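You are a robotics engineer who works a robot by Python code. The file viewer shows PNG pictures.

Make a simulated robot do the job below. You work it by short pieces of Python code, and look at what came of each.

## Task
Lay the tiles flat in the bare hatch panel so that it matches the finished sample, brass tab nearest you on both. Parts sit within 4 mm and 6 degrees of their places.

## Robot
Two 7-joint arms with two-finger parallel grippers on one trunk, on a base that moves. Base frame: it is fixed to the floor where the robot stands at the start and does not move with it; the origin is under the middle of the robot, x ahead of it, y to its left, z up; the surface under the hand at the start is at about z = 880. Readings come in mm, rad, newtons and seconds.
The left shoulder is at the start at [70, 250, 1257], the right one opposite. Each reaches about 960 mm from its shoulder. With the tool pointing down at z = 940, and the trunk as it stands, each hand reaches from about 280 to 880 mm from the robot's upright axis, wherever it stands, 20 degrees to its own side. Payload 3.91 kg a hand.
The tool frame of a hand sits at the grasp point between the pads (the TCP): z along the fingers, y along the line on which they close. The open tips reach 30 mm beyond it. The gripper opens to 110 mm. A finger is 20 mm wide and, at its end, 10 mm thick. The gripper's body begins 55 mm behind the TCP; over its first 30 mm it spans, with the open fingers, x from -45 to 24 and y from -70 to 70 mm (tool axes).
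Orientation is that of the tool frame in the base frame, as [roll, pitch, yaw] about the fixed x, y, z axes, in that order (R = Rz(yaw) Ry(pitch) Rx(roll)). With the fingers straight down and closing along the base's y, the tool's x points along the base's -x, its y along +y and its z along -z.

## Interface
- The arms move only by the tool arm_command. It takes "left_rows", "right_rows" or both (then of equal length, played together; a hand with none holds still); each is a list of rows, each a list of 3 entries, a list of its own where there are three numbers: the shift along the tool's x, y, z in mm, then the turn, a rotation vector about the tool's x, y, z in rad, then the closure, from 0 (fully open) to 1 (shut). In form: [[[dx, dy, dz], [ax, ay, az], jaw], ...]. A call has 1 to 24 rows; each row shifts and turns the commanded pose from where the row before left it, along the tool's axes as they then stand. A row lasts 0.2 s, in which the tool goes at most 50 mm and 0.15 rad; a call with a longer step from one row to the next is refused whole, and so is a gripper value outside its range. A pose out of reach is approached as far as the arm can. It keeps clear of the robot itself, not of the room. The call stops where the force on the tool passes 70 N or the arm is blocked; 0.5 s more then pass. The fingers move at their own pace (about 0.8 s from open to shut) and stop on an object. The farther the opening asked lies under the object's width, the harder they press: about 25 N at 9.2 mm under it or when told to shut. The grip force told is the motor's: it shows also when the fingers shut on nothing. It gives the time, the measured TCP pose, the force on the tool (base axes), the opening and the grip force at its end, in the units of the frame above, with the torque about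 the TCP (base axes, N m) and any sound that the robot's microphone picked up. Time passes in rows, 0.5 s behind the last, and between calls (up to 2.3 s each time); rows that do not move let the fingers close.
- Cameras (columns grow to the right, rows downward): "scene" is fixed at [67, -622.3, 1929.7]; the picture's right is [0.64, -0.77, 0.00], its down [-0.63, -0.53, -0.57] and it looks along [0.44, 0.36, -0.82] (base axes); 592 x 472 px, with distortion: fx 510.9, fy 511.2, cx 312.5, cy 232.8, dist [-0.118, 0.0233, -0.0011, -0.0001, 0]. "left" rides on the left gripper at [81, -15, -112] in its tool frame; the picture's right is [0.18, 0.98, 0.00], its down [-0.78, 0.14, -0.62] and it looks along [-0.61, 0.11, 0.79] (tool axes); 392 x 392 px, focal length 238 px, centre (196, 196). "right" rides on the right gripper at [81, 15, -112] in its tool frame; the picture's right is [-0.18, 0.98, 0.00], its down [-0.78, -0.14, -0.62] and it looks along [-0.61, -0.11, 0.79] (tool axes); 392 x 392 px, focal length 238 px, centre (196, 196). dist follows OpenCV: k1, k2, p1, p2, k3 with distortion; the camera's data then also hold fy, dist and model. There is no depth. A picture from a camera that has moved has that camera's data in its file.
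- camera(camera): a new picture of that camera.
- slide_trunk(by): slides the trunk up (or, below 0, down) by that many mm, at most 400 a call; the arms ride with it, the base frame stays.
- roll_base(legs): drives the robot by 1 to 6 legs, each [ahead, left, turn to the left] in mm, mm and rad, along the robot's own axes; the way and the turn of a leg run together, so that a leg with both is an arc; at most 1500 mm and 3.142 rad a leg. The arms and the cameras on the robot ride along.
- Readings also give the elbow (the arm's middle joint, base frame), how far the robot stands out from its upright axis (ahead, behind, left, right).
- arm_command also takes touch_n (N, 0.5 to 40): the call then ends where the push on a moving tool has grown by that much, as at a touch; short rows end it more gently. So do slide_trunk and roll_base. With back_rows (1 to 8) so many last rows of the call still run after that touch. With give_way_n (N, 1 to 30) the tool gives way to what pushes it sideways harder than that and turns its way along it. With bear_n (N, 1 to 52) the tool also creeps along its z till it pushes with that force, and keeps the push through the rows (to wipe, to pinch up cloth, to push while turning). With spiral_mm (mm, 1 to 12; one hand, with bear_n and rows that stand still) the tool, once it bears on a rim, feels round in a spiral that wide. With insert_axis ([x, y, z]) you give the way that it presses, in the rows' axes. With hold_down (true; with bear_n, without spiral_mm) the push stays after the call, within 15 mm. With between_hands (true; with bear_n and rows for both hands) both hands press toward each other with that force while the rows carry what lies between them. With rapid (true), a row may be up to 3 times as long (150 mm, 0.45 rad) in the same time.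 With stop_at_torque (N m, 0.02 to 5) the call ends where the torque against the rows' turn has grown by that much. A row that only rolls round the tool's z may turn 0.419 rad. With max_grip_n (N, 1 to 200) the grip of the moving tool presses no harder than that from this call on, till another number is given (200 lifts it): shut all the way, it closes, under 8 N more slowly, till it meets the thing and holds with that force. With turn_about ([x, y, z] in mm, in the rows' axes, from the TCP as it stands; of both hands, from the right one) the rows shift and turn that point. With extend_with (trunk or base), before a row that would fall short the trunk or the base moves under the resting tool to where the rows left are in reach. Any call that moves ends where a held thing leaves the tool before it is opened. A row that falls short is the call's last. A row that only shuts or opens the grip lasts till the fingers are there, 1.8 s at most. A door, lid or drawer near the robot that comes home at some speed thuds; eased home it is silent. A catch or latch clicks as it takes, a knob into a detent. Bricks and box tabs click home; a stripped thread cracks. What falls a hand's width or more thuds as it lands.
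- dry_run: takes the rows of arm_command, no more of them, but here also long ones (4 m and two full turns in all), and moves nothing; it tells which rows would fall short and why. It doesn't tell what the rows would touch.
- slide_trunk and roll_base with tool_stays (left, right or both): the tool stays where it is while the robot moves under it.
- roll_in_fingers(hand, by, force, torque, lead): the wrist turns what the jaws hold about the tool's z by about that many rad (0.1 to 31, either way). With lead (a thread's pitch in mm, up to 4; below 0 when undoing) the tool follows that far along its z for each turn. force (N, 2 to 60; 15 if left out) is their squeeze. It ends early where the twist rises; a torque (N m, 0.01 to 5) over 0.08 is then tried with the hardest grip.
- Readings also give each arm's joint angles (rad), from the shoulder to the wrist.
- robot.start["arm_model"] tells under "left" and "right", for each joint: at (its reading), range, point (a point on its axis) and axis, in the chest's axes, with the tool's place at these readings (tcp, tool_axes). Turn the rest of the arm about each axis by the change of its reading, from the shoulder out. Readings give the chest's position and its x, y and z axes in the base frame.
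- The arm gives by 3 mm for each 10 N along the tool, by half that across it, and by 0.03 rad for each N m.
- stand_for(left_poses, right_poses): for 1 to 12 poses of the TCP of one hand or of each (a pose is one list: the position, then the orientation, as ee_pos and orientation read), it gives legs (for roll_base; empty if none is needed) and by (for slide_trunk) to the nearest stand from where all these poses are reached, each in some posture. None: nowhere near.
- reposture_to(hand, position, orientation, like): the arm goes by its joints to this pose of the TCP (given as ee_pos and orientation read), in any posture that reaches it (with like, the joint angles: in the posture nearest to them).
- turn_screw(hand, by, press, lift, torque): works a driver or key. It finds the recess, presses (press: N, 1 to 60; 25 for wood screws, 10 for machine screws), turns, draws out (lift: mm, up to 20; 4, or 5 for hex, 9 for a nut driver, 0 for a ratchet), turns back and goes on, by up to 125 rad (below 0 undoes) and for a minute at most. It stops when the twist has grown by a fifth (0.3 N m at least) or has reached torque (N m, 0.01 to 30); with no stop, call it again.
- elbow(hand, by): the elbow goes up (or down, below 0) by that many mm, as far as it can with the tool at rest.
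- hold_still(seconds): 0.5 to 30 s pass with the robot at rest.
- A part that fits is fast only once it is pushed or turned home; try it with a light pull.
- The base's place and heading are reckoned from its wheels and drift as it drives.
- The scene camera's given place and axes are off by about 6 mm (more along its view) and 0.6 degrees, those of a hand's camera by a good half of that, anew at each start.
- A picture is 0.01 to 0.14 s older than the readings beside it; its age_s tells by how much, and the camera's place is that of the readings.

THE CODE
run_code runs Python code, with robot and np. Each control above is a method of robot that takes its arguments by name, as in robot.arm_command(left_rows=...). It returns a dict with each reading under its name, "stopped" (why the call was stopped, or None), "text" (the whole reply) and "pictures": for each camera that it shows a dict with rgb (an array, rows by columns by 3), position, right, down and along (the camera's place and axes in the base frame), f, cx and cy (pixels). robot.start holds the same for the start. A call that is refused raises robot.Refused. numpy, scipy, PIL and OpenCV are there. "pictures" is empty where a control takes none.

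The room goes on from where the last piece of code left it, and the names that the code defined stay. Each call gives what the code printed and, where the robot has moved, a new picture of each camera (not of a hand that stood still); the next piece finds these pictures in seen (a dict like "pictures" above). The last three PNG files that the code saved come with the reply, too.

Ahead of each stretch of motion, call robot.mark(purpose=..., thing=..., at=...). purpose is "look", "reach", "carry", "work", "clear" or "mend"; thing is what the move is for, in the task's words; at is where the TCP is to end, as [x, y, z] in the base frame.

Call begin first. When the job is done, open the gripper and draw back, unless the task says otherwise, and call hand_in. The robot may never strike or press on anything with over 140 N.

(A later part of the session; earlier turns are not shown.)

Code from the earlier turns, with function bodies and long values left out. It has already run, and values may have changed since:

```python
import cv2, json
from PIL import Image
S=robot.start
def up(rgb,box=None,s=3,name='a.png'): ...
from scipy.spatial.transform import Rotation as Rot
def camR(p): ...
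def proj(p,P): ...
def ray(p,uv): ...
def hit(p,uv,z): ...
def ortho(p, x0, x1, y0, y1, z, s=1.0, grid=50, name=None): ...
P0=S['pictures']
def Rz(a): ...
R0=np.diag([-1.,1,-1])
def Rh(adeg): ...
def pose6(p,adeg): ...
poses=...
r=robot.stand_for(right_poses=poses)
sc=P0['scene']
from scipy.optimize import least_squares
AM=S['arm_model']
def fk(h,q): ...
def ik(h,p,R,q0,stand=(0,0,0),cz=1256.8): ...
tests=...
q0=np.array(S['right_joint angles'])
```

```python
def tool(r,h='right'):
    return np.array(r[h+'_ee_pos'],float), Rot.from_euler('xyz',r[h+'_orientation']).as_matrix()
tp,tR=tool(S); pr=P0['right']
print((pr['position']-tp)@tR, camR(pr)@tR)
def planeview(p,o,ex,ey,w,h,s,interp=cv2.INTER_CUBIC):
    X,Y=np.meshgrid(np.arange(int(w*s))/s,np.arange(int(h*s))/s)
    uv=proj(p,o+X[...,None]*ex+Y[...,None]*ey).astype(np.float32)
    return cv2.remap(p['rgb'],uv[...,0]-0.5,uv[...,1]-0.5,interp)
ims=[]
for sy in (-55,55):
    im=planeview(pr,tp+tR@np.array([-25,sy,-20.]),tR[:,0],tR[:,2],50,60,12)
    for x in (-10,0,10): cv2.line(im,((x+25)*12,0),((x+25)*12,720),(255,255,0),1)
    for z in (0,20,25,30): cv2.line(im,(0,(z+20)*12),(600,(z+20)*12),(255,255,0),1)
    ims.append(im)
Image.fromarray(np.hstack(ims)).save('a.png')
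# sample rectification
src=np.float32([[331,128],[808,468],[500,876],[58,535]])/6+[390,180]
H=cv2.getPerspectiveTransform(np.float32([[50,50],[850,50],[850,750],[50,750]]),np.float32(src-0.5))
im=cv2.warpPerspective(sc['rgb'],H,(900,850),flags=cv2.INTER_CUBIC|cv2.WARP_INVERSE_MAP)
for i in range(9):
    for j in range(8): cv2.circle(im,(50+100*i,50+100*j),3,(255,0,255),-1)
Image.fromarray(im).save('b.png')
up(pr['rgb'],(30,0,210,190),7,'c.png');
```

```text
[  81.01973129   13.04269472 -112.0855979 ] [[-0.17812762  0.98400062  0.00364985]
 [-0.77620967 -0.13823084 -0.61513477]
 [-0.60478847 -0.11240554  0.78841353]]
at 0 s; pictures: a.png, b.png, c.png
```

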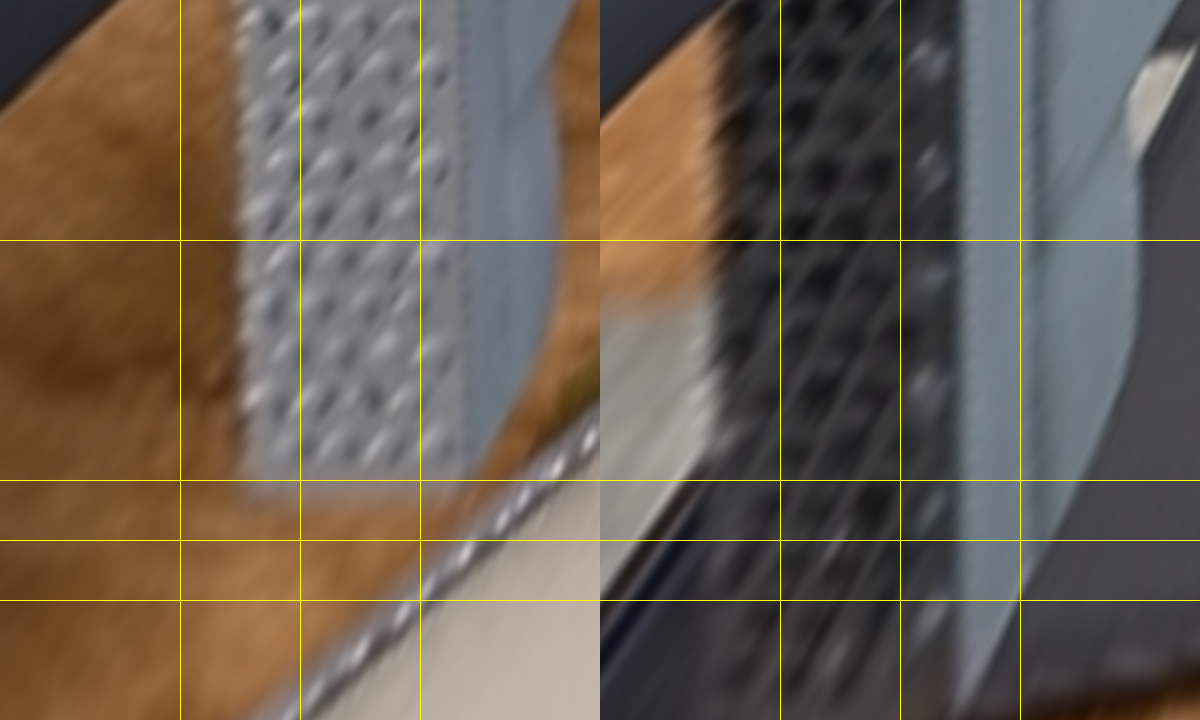

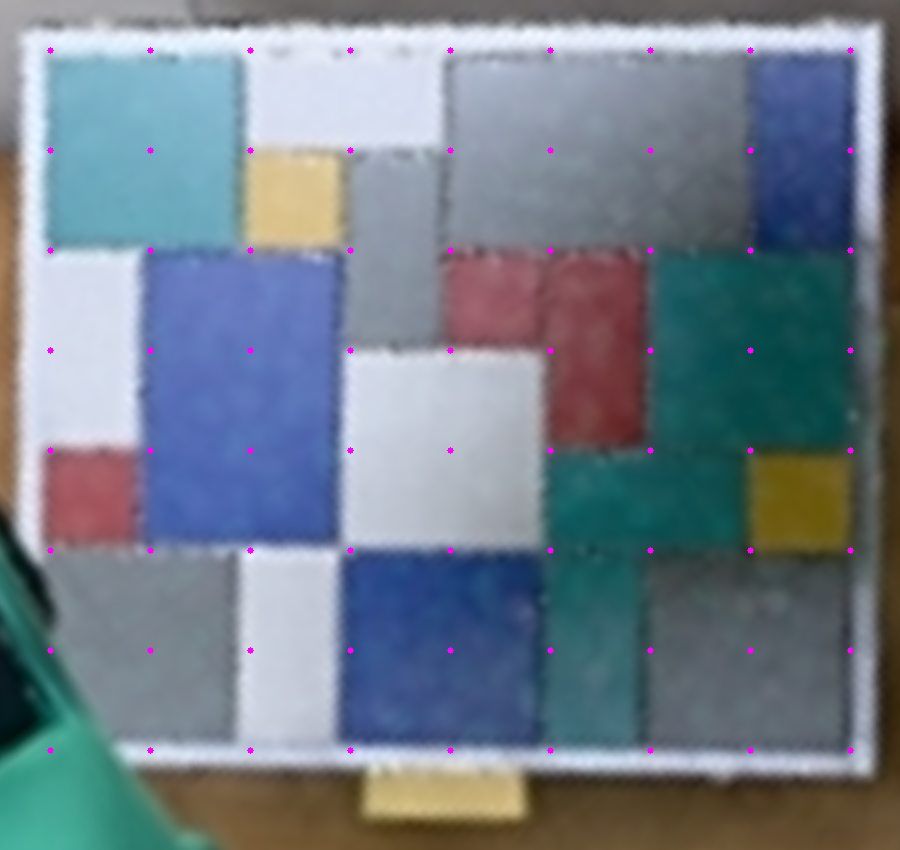

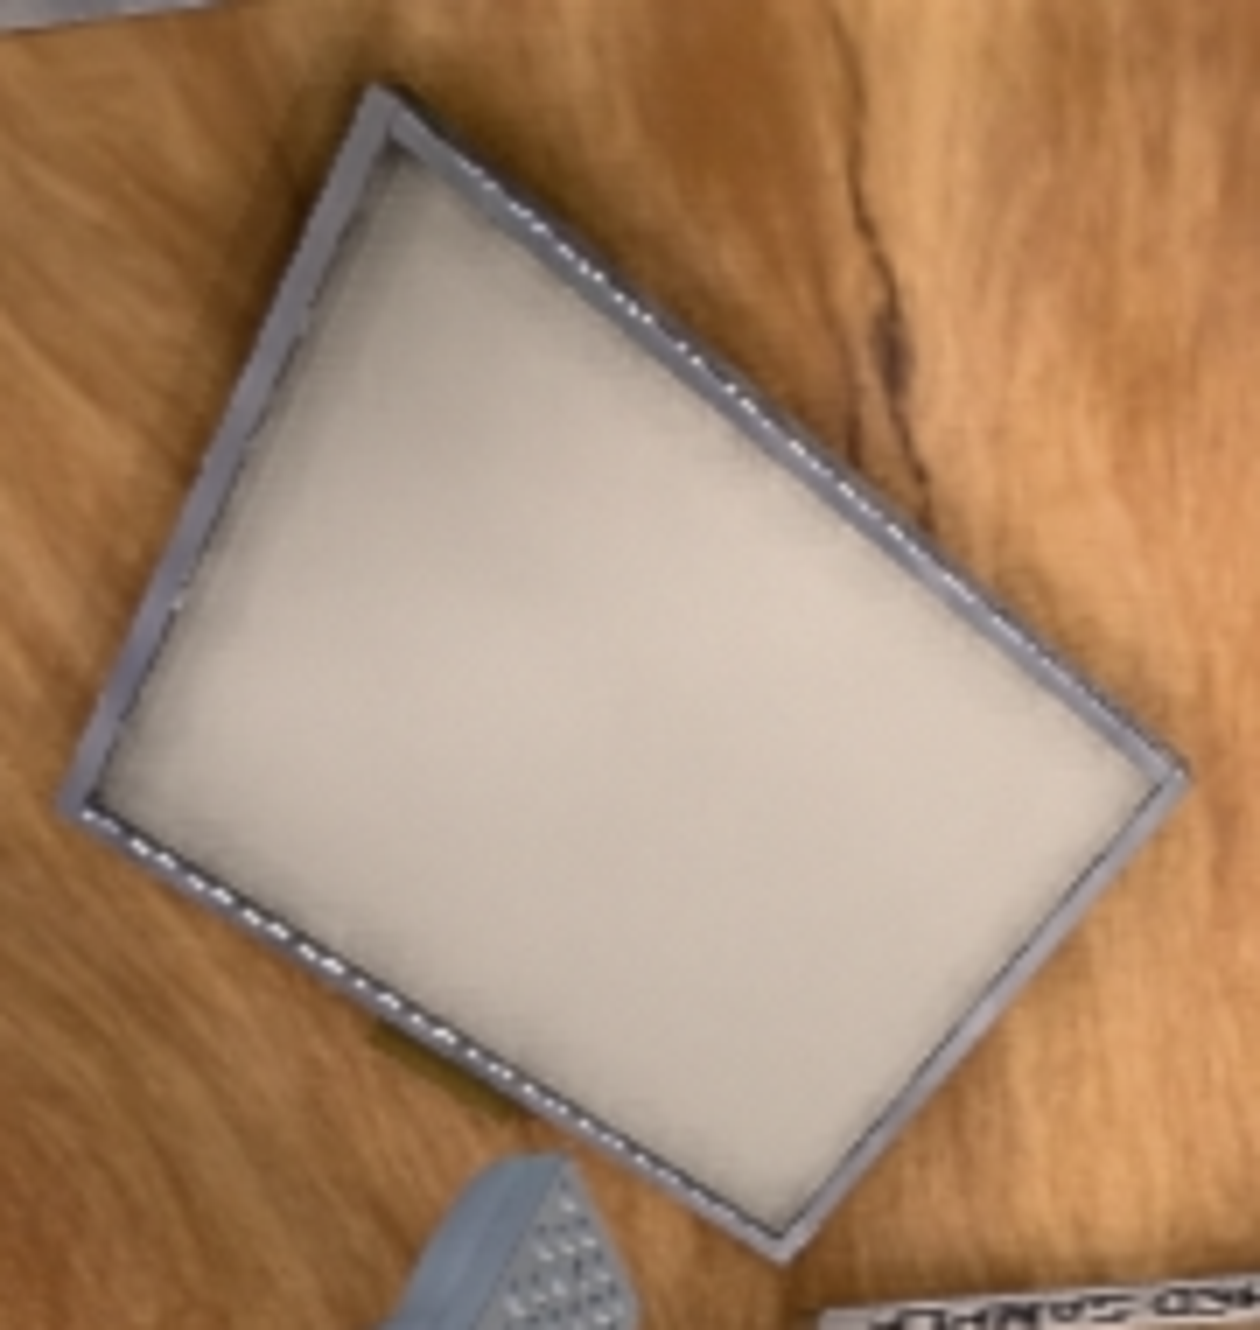

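```python
LOG=[]   # all right-camera views with their readings
def keep(r,tag):
    if 'right' in r['pictures']:
        LOG.append(dict(tag=tag,pic=r['pictures']['right'],r={k:v for k,v in r.items() if k!='pictures'}))
keep(S,'start')
robot.mark(purpose='reach',thing='grey square tile',at=[438,-280,1217])
r=robot.roll_base(legs=[[0,110,0.15]])
print(r['text']); print(r['pictures'].keys()); keep(r,'base'); last=r
```

```text
time_s: 1.8
left_ee_pos: [491.5, 121.5, 1228.9]
left_orientation: [3.14, -0.001, -2.99]
left_ft_force: [-0.3, -0.1, 0.0]
left_moment: [0.03, 0.01, -0.01]
left_opening: 109.9
left_grasp_force: 0.0
left_joint angles: [1.861, 0.187, -1.477, 1.66, -1.274, 1.688, -1.637]
left_elbow: [390.7, 478.3, 1371.4]
right_ee_pos: [437.7, -281.2, 1216.3]
right_orientation: [3.14, -0.003, -2.989]
right_ft_force: [-0.6, 0.6, -0.1]
right_moment: [0.02, 0.03, -0.01]
right_opening: 110.1
right_grasp_force: 0.1
right_joint angles: [0.878, 1.503, -0.384, 2.164, -1.316, 2.002, -2.45]
right_elbow: [193.7, -518.1, 1250.4]
trunk travel left (down, up): [-692.0, 248.0]
robot x, y, heading: [-6.9, 106.4, 0.156]
stands out: [543.0, 290.0, 363.0, 727.0]
chest position: [-4.6, 106.9, 1256.1]
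chest axes: [[0.9885, 0.1513, -0.003], [-0.1513, 0.9885, 0.0024], [0.0033, -0.0019, 1.0]]
dict_keys([])
at 2 s; pictures: scene, right, left
```

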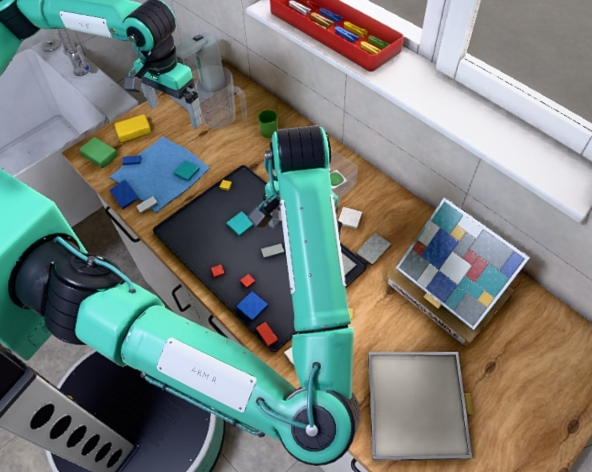

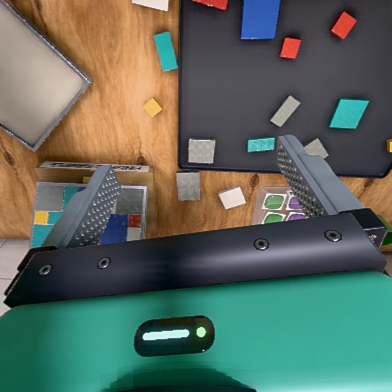

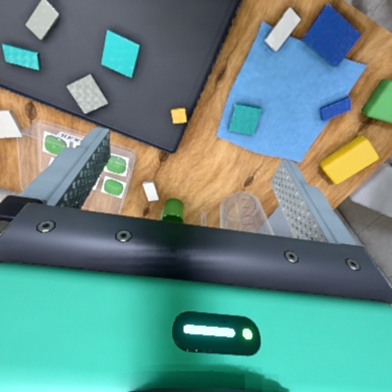

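```python
P1=dict(seen)
r=robot.camera(camera='right'); print(r['text']); keep(r,'base'); last=r
for L in LOG:
    tp,tR=tool(L['r']); p=L['pic']; print(((p['position']-tp)@tR).round(2), p['position']); print((camR(p)@tR).round(4))
print(P1['right']['position'])
ortho(P1['right'],330,850,-700,200,888,1.7,name='o_right.png')
ortho(P1['left'],330,950,-250,600,888,1.7,name='o_left.png')
ortho(P1['scene'],230,950,-820,-150,888,1.8,name='o_scene.png');
```

```text
taken
[  81.02   13.04 -112.09] [ 302.3 -439.1 1329. ]
[[-0.1781  0.984   0.0036]
 [-0.7762 -0.1382 -0.6151]
 [-0.6048 -0.1124  0.7884]]
Traceback (most recent call last):
  File "code7", line 5, in <module>
    tp,tR=tool(L['r']); p=L['pic']; print(((p['position']-tp)@tR).round(2), p['position']); print((camR(p)@tR).round(4))
          ~~~~^^^^^^^^
  File "code5", line 3, in tool
    return np.array(r[h+'_ee_pos'],float), Rot.from_euler('xyz',r[h+'_orientation']).as_matrix()
                    ~^^^^^^^^^^^^^
KeyError: 'right_ee_pos'
at 2 s; pictures: none, as the robot has not moved
```

```python
print(r.keys())
LOG[-1]['r']={'right_ee_pos':[437.7,-281.2,1216.3],'right_orientation':[3.14,-0.003,-2.989],'right_opening':110.1,'right_joint angles':[0.878,1.503,-0.384,2.164,-1.316,2.002,-2.45],'left_ee_pos':[491.5,121.5,1228.9],'left_orientation':[3.14,-0.001,-2.99]}
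last=LOG[-1]['r']
for L in LOG:
    tp,tR=tool(L['r']); p=L['pic']; print(((p['position']-tp)@tR).round(2), p['position']); print((camR(p)@tR).round(4))
print(P1['right']['position'])
ortho(P1['right'],330,850,-700,200,888,1.7,name='o_right.png')
ortho(P1['left'],330,950,-250,600,888,1.7,name='o_left.png')
ortho(P1['scene'],230,950,-820,-150,888,1.8,name='o_scene.png');
```

```text
dict_keys(['stopped', 'text', 'taken', 'pictures'])
[  81.02   13.04 -112.09] [ 302.3 -439.1 1329. ]
[[-0.1781  0.984   0.0036]
 [-0.7762 -0.1382 -0.6151]
 [-0.6048 -0.1124  0.7884]]
[  81.43   13.66 -111.13] [ 355.5 -280.2 1327.7]
[[-1.775e-01  9.841e-01 -4.000e-04]
 [-7.751e-01 -1.401e-01 -6.161e-01]
 [-6.064e-01 -1.091e-01  7.876e-01]]
[ 355.5 -280.2 1327.7]
at 2 s; pictures: o_right.png, o_left.png, o_scene.png
```

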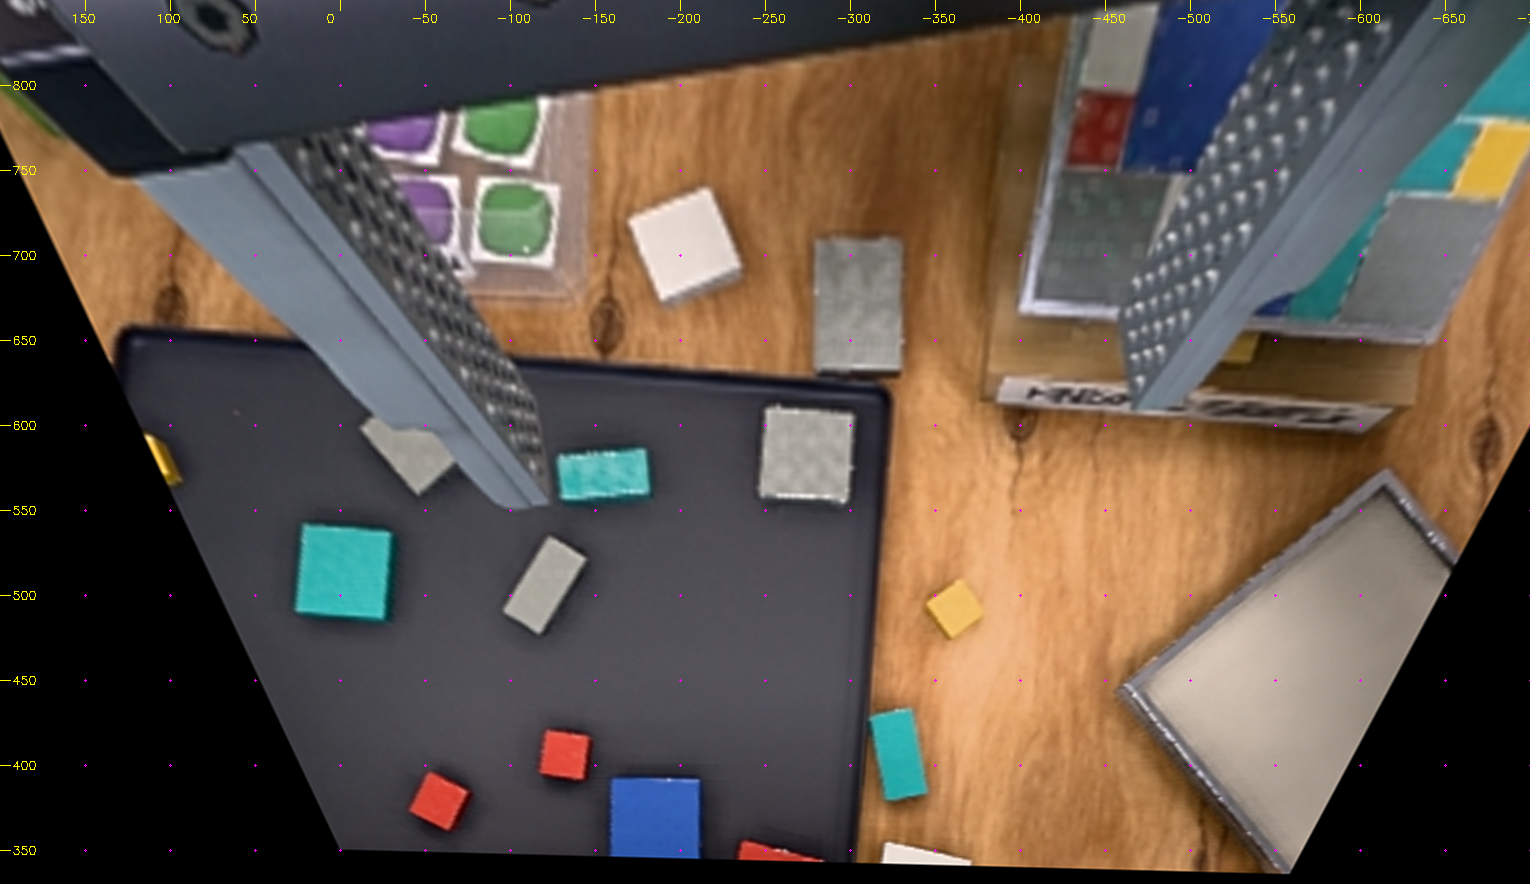

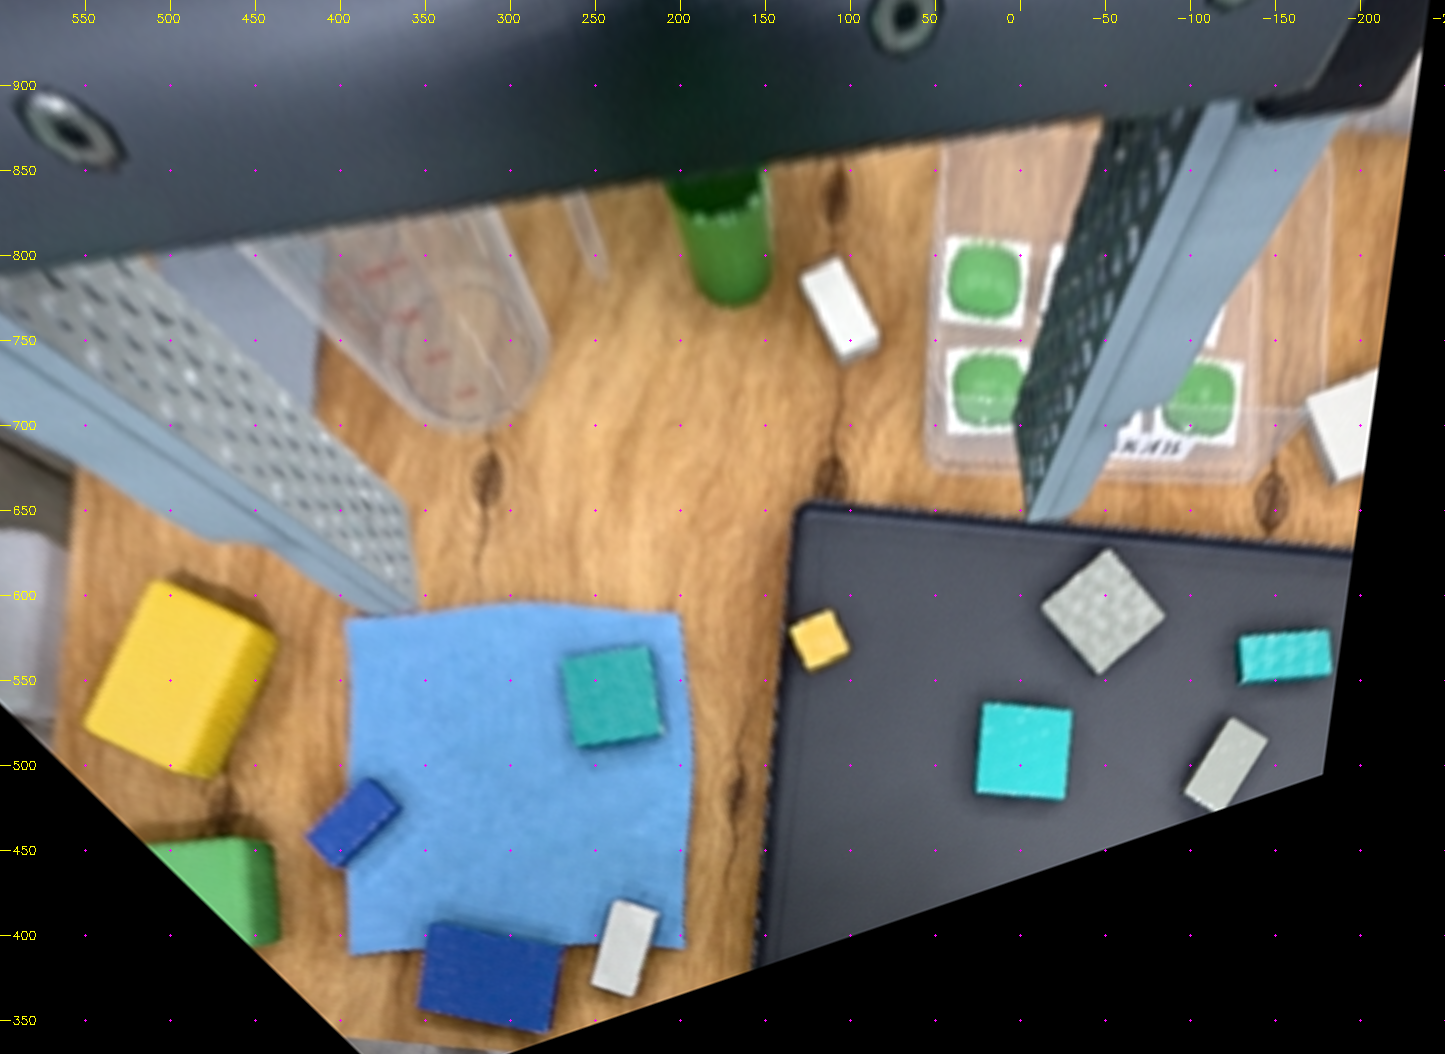

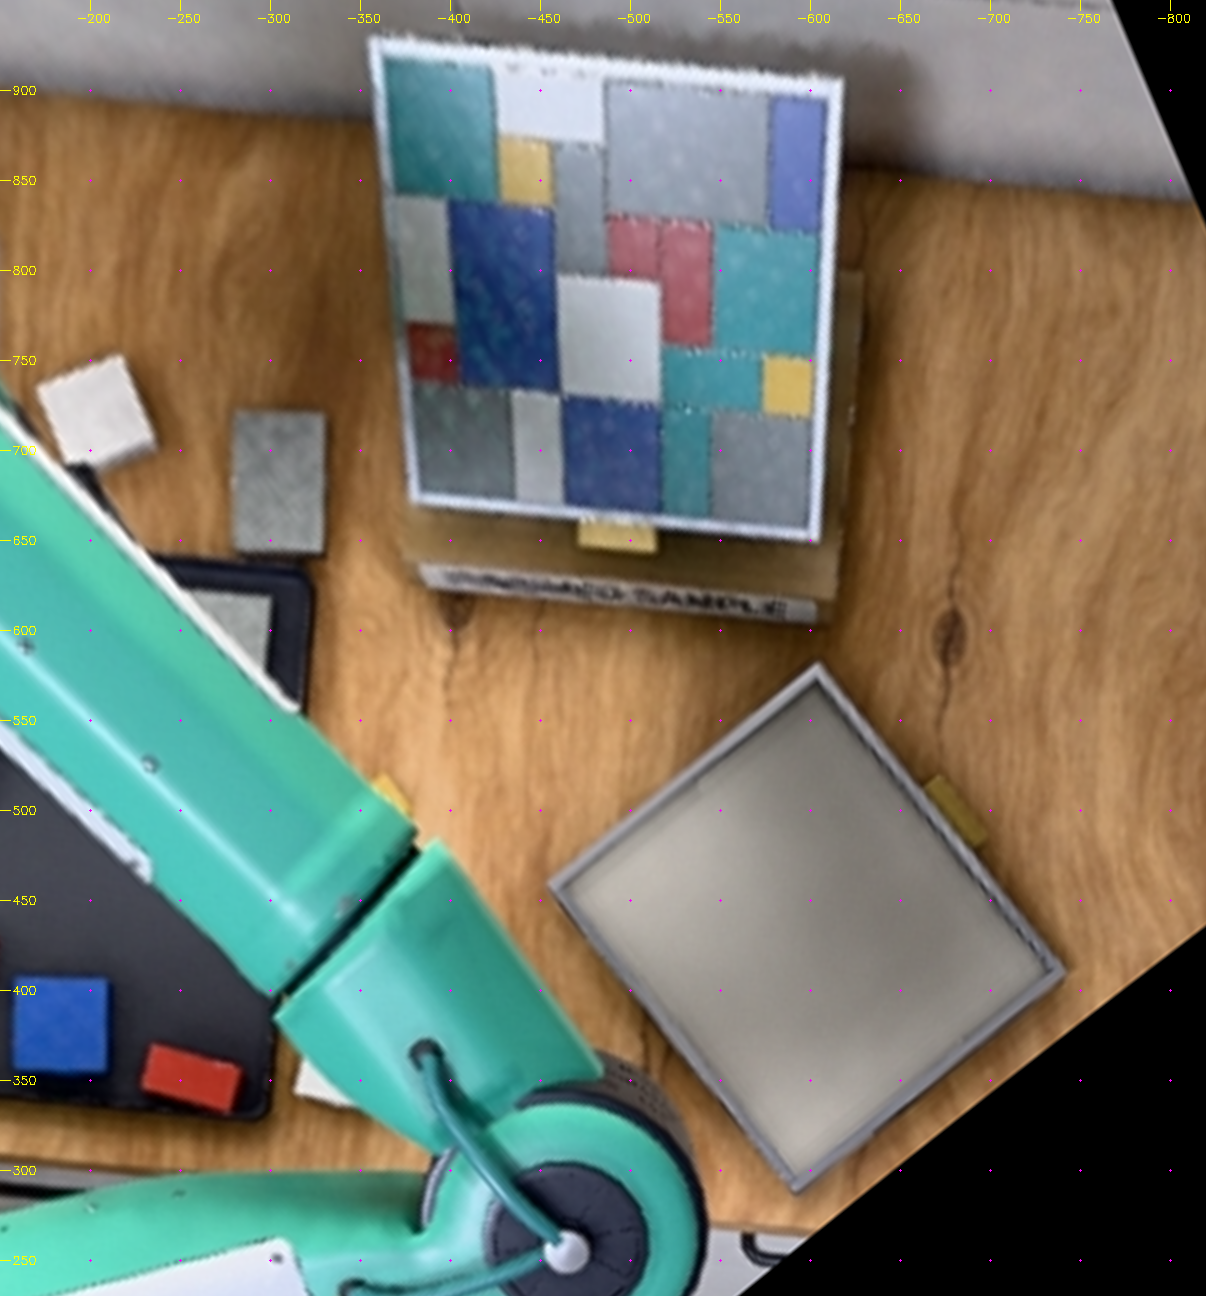

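```python
from scipy.special import comb
def bez(ctrl,n=400):
    ctrl=np.array(ctrl,float); k=len(ctrl)-1; t=np.linspace(0,1,n)[:,None]
    return sum(comb(k,i)*t**i*(1-t)**(k-i)*ctrl[i] for i in range(k+1))
def ang(R): return np.degrees(np.arctan2(-R[1,0],-R[0,0]))
def prof(n,e=2.5):
    k=np.arange(n)+0.5; v=np.minimum(1,np.minimum(k,n-k)/e); return np.r_[0,np.cumsum(v)]/v.sum()
def mkrows(curve,Ra,Rb,j0,j1,n=None,vmax=47,wmax=0.14,rwin=(0,1),jwin=(0,1),e=2.0,nmin=2,dyaw=None):
    curve=np.array(curve); s=np.r_[0,np.cumsum(np.linalg.norm(np.diff(curve,axis=0),axis=1))]
    if dyaw is None:
        dyaw=(ang(Rb)-ang(Ra)+180)%360-180
    res=Rot.from_matrix((Rz(np.radians(dyaw))@Ra).T@Rb).as_rotvec()
    for N in ([n] if n else range(nmin,49)):
        f=prof(N,e); P=np.stack([np.interp(f*s[-1],s,curve[:,i]) for i in range(3)],1)
        t=np.arange(N+1)/N
        g=np.interp(np.clip((t-rwin[0])/(rwin[1]-rwin[0]),0,1),np.linspace(0,1,N+1),prof(N,1.2))
        Rs=[Rz(np.radians(dyaw*x))@Ra@Rot.from_rotvec(res*x).as_matrix() for x in g]
        J=j0+(j1-j0)*np.clip((t-jwin[0])/(jwin[1]-jwin[0]),0,1)
        rows=[[ [float(v) for v in Rs[i].T@(P[i+1]-P[i])],[float(v) for v in Rot.from_matrix(Rs[i].T@Rs[i+1]).as_rotvec()],float(J[i+1])] for i in range(N)]
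        if max(np.linalg.norm(r[0]) for r in rows)<=vmax and max(np.linalg.norm(r[1]) for r in rows)<=wmax: break
    return rows
def jaw(mm): return float(np.clip(1-mm/110,0,1))
pR,RR=tool(last); pL,RL=tool(last,'left')
tgt=np.array([594,-48,1005.])
rowsL=mkrows(bez([pL,(400,380,1260),(248,624,1260)]),RL,Rh(45),0,0)
n=len(rowsL)
rowsR=mkrows(bez([pR,(540,-150,1150),tgt+[0,0,60],tgt]),RR,Rh(-49),0,jaw(68),n=n)
print(n); d=robot.dry_run(left_rows=rowsL,right_rows=rowsR); print(d['text'])
```

```text
14
left hand would fall short: row 13, 14 (row 13: joint 6 at its end (1 is at the shoulder); short by 29.0 mm and 0.035 rad; another posture of the arm reaches the last pose; with extend_with the robot looks for a place from which the rows are in reach)
at 2 s; pictures: scene
```

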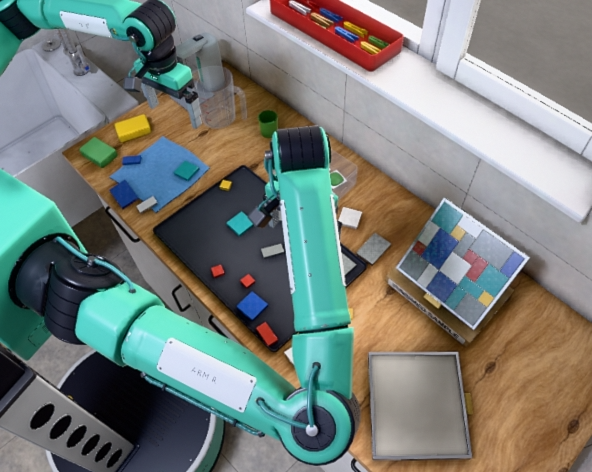

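```python
for park in [(248,640,1190),(260,680,1200),(280,650,1215)]:
    rowsL=mkrows(bez([pL,(420,400,1229),park]),RL,Rh(45),0,0)
    d=robot.dry_run(left_rows=rowsL); print(park,len(rowsL),d['text'])
```

```text
(248, 640, 1190) 15 every row is in reach
(260, 680, 1200) 15 every row is in reach
(280, 650, 1215) 15 every row is in reach
at 2 s; pictures: scene
```

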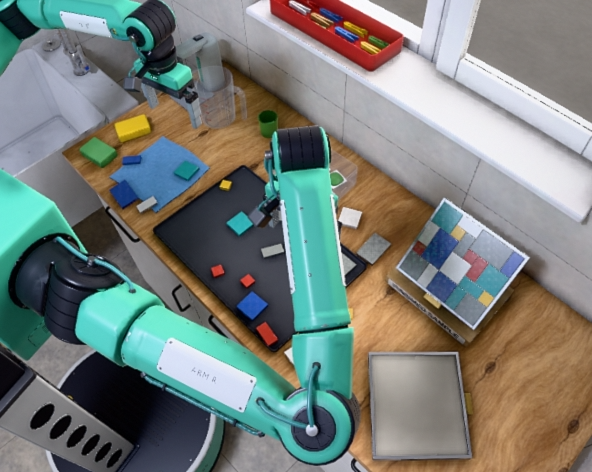

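```python
rowsL=mkrows(bez([pL,(420,400,1229),(260,660,1200)]),RL,Rh(45),0,0)
rowsR=mkrows(bez([pR,(540,-150,1150),tgt+[0,0,60],tgt]),RR,Rh(-49),0,jaw(68),n=len(rowsL))
def brief(r):
    p,R=tool(r); tilt=np.degrees(Rot.from_matrix(Rh(ang(R)).T@R).as_rotvec())
    print('t',r['time_s'],'stop',r['stopped'],'p',p,'a',round(ang(R),2),'tilt',tilt[:2].round(2),'open',r['right_opening'],'grip',r['right_grasp_force'],'F',r['right_ft_force'],'q',r['right_joint angles'],'chest z',r['chest position'][2])
    for l in r['text'].split('\n'):
        if not any(l.startswith(k) for k in ('time_s','left_','right_','trunk','robot x','stands','chest')): print('  !',l)
def snap(tag,r=None):
    r=r or last
    c=robot.camera(camera='right'); L=dict(tag=tag,pic=c['pictures']['right'],r={k:v for k,v in r.items() if k!='pictures'}); LOG.append(L); return L
robot.mark(purpose='reach',thing='grey square tile',at=[594,-48,1005])
r=robot.arm_command(left_rows=rowsL,right_rows=rowsR); last=r; brief(r); print(r['left_ee_pos'],r['pictures'].keys())
L=snap('h1'); tp,tR=tool(r); print(((L['pic']['position']-tp)@tR).round(2))
up(L['pic']['rgb'],(0,0,392,260),3.5,'a.png');
ortho(L['pic'],500,720,-200,100,890,5,10,name='b.png');
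```

```text
t 5.9 stop None p [ 593.4  -46.6 1006.4] a -49.02 tilt [-0.15 -0.06] open 67.7 grip 0.0 F [-0.4, 0.8, -0.5] q [1.182, 0.827, -1.204, 1.834, -1.806, 1.703, -1.192] chest z 1253.4
  ! left joints allow a turn about the tool's z of: [0.873, -4.887]
  ! right joints allow a turn about the tool's z of: [4.189, -1.745]
[260.1, 662.6, 1200.7] dict_keys([])
[  81.33   13.28 -111.85]
at 6 s; pictures: scene, right, left, a.png, b.png
```

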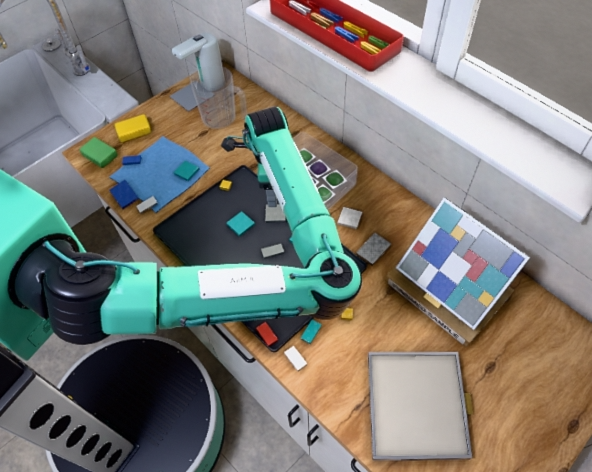

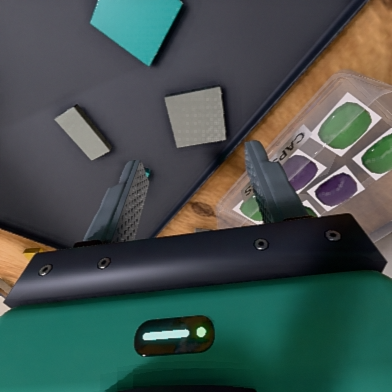

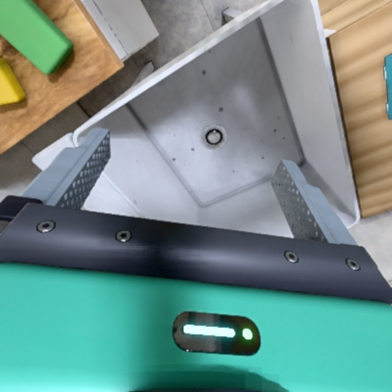

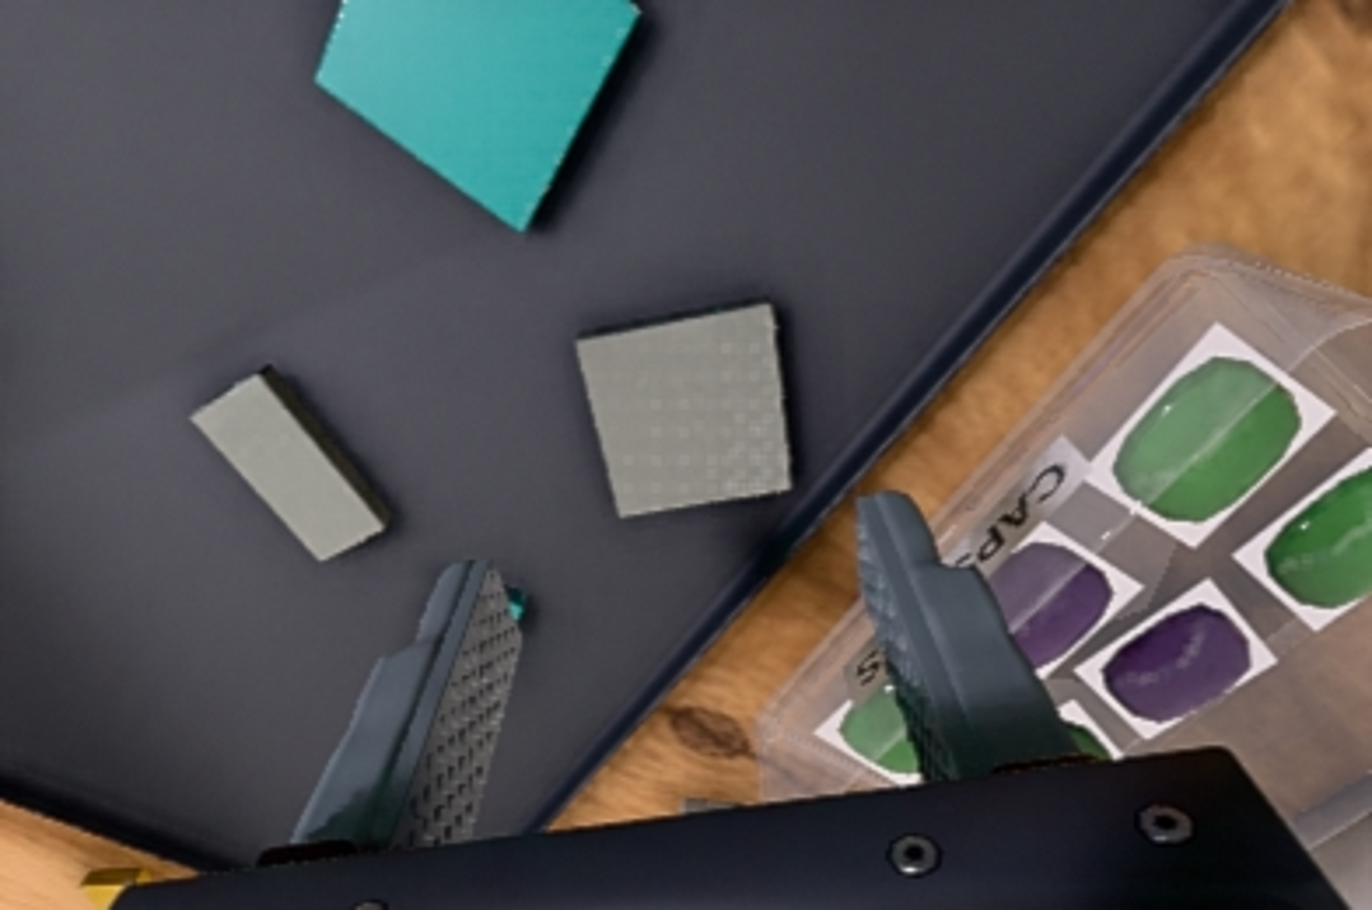

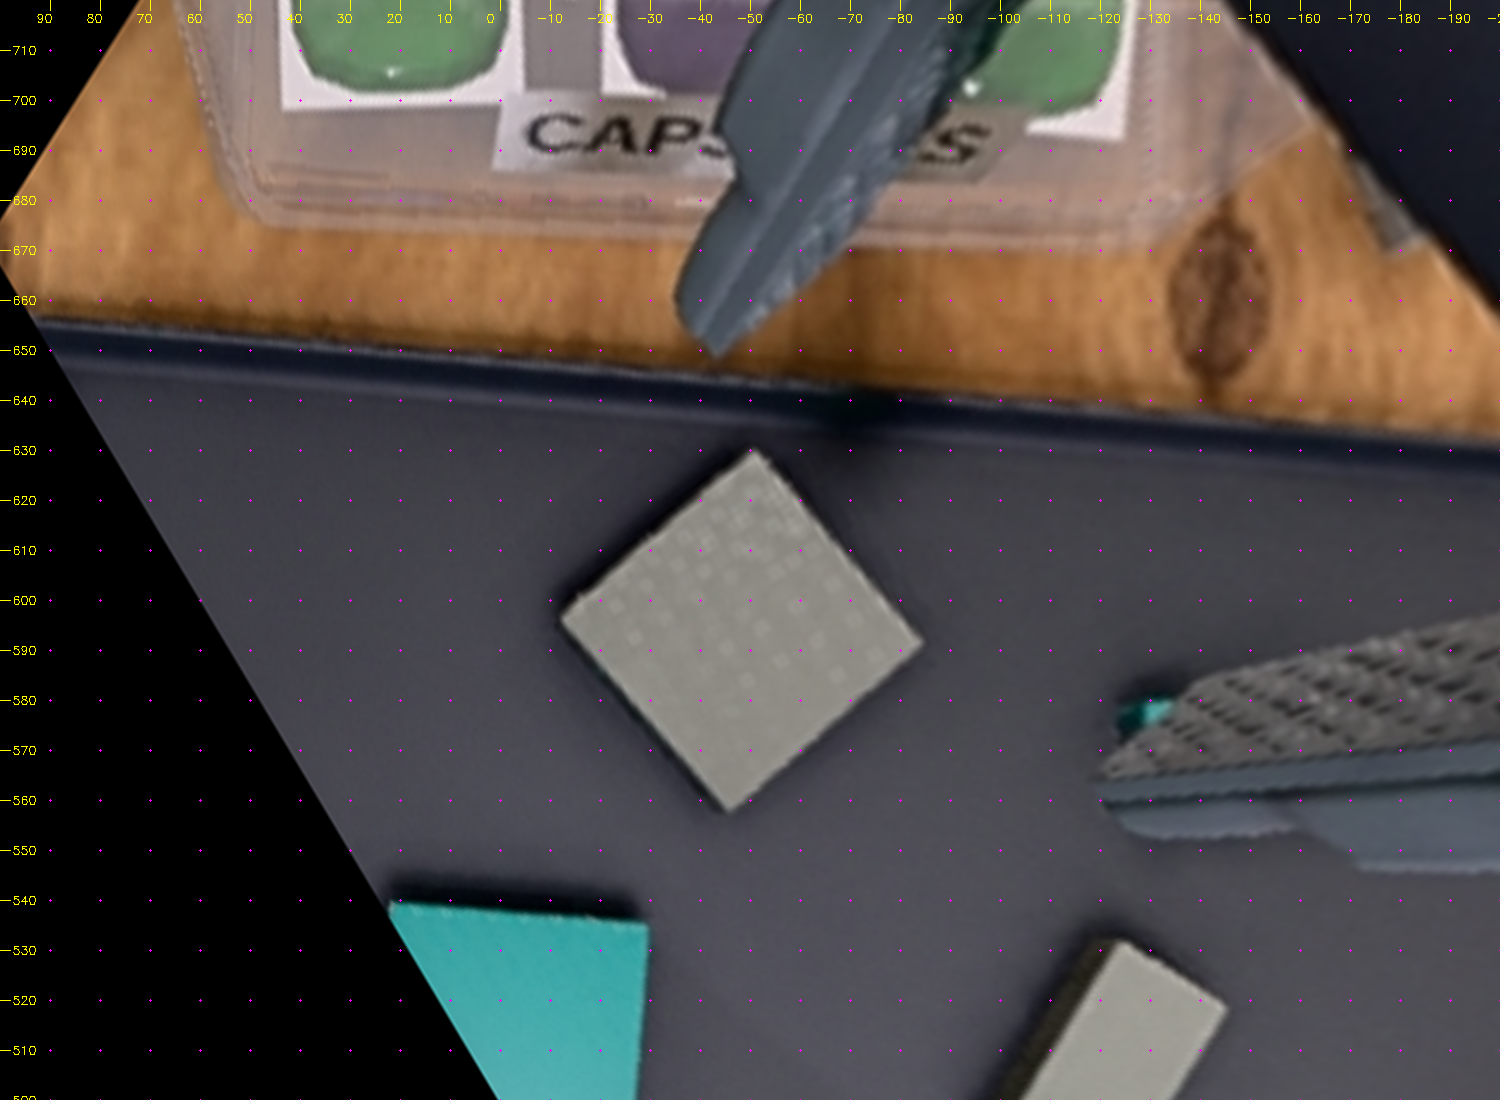

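```python
for L in LOG:
    p=L['pic']; print(p['position'],p['right'],p['down'],p['along'],L['r']['right_ee_pos'],L['r']['right_orientation'])
a=robot.camera(camera='right')['pictures']['right']; b=robot.camera(camera='right')['pictures']['right']
print(a['position'],b['position'],np.std(a['rgb'].astype(float)-b['rgb']),a['rgb'].mean(),b['rgb'].mean())
ims=[np.array(up(LOG[0]['pic']['rgb'],bx,14,'t.png')) for bx in [(90,155,135,200),(265,125,310,170)]]
ims2=[np.array(up(LOG[2]['pic']['rgb'],bx,14,'t.png')) for bx in [(115,150,160,195),(232,130,277,175)]]
Image.fromarray(np.vstack([np.hstack(ims),np.hstack(ims2)])).save('a.png')
up((LOG[2]['pic']['rgb']/255.)**0.6*255 .__float__() if False else (((LOG[2]['pic']['rgb']/255.)**0.6)*255).astype(np.uint8),(45,75,240,170),8,'b.png');
```

```text
[ 302.3 -439.1 1329. ] [ 0.1787  0.9839 -0.0013] [ 0.7767 -0.1403  0.614 ] [ 0.6039 -0.1107 -0.7893] [383.2, -451.9, 1216.8] [3.139, -0.001, 3.141]
[ 355.5 -280.2 1327.7] [0.0259 0.9996 0.0014] [ 0.7894 -0.0213  0.6136] [ 0.6134 -0.0147 -0.7896] [437.7, -281.2, 1216.3] [3.14, -0.003, -2.989]
[ 549.8   23.4 1118.2] [0.8588 0.5124 0.0012] [ 0.4033 -0.6773  0.6153] [ 0.3161 -0.5279 -0.7883] [593.4, -46.6, 1006.4] [3.139, 0.001, 2.286]
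[ 549.8   23.4 1118.2] [ 549.8   23.4 1118.2] 6.045716754290867 80.40304387060947 67.93059098639456
at 6 s; pictures: t.png, a.png, b.png
```

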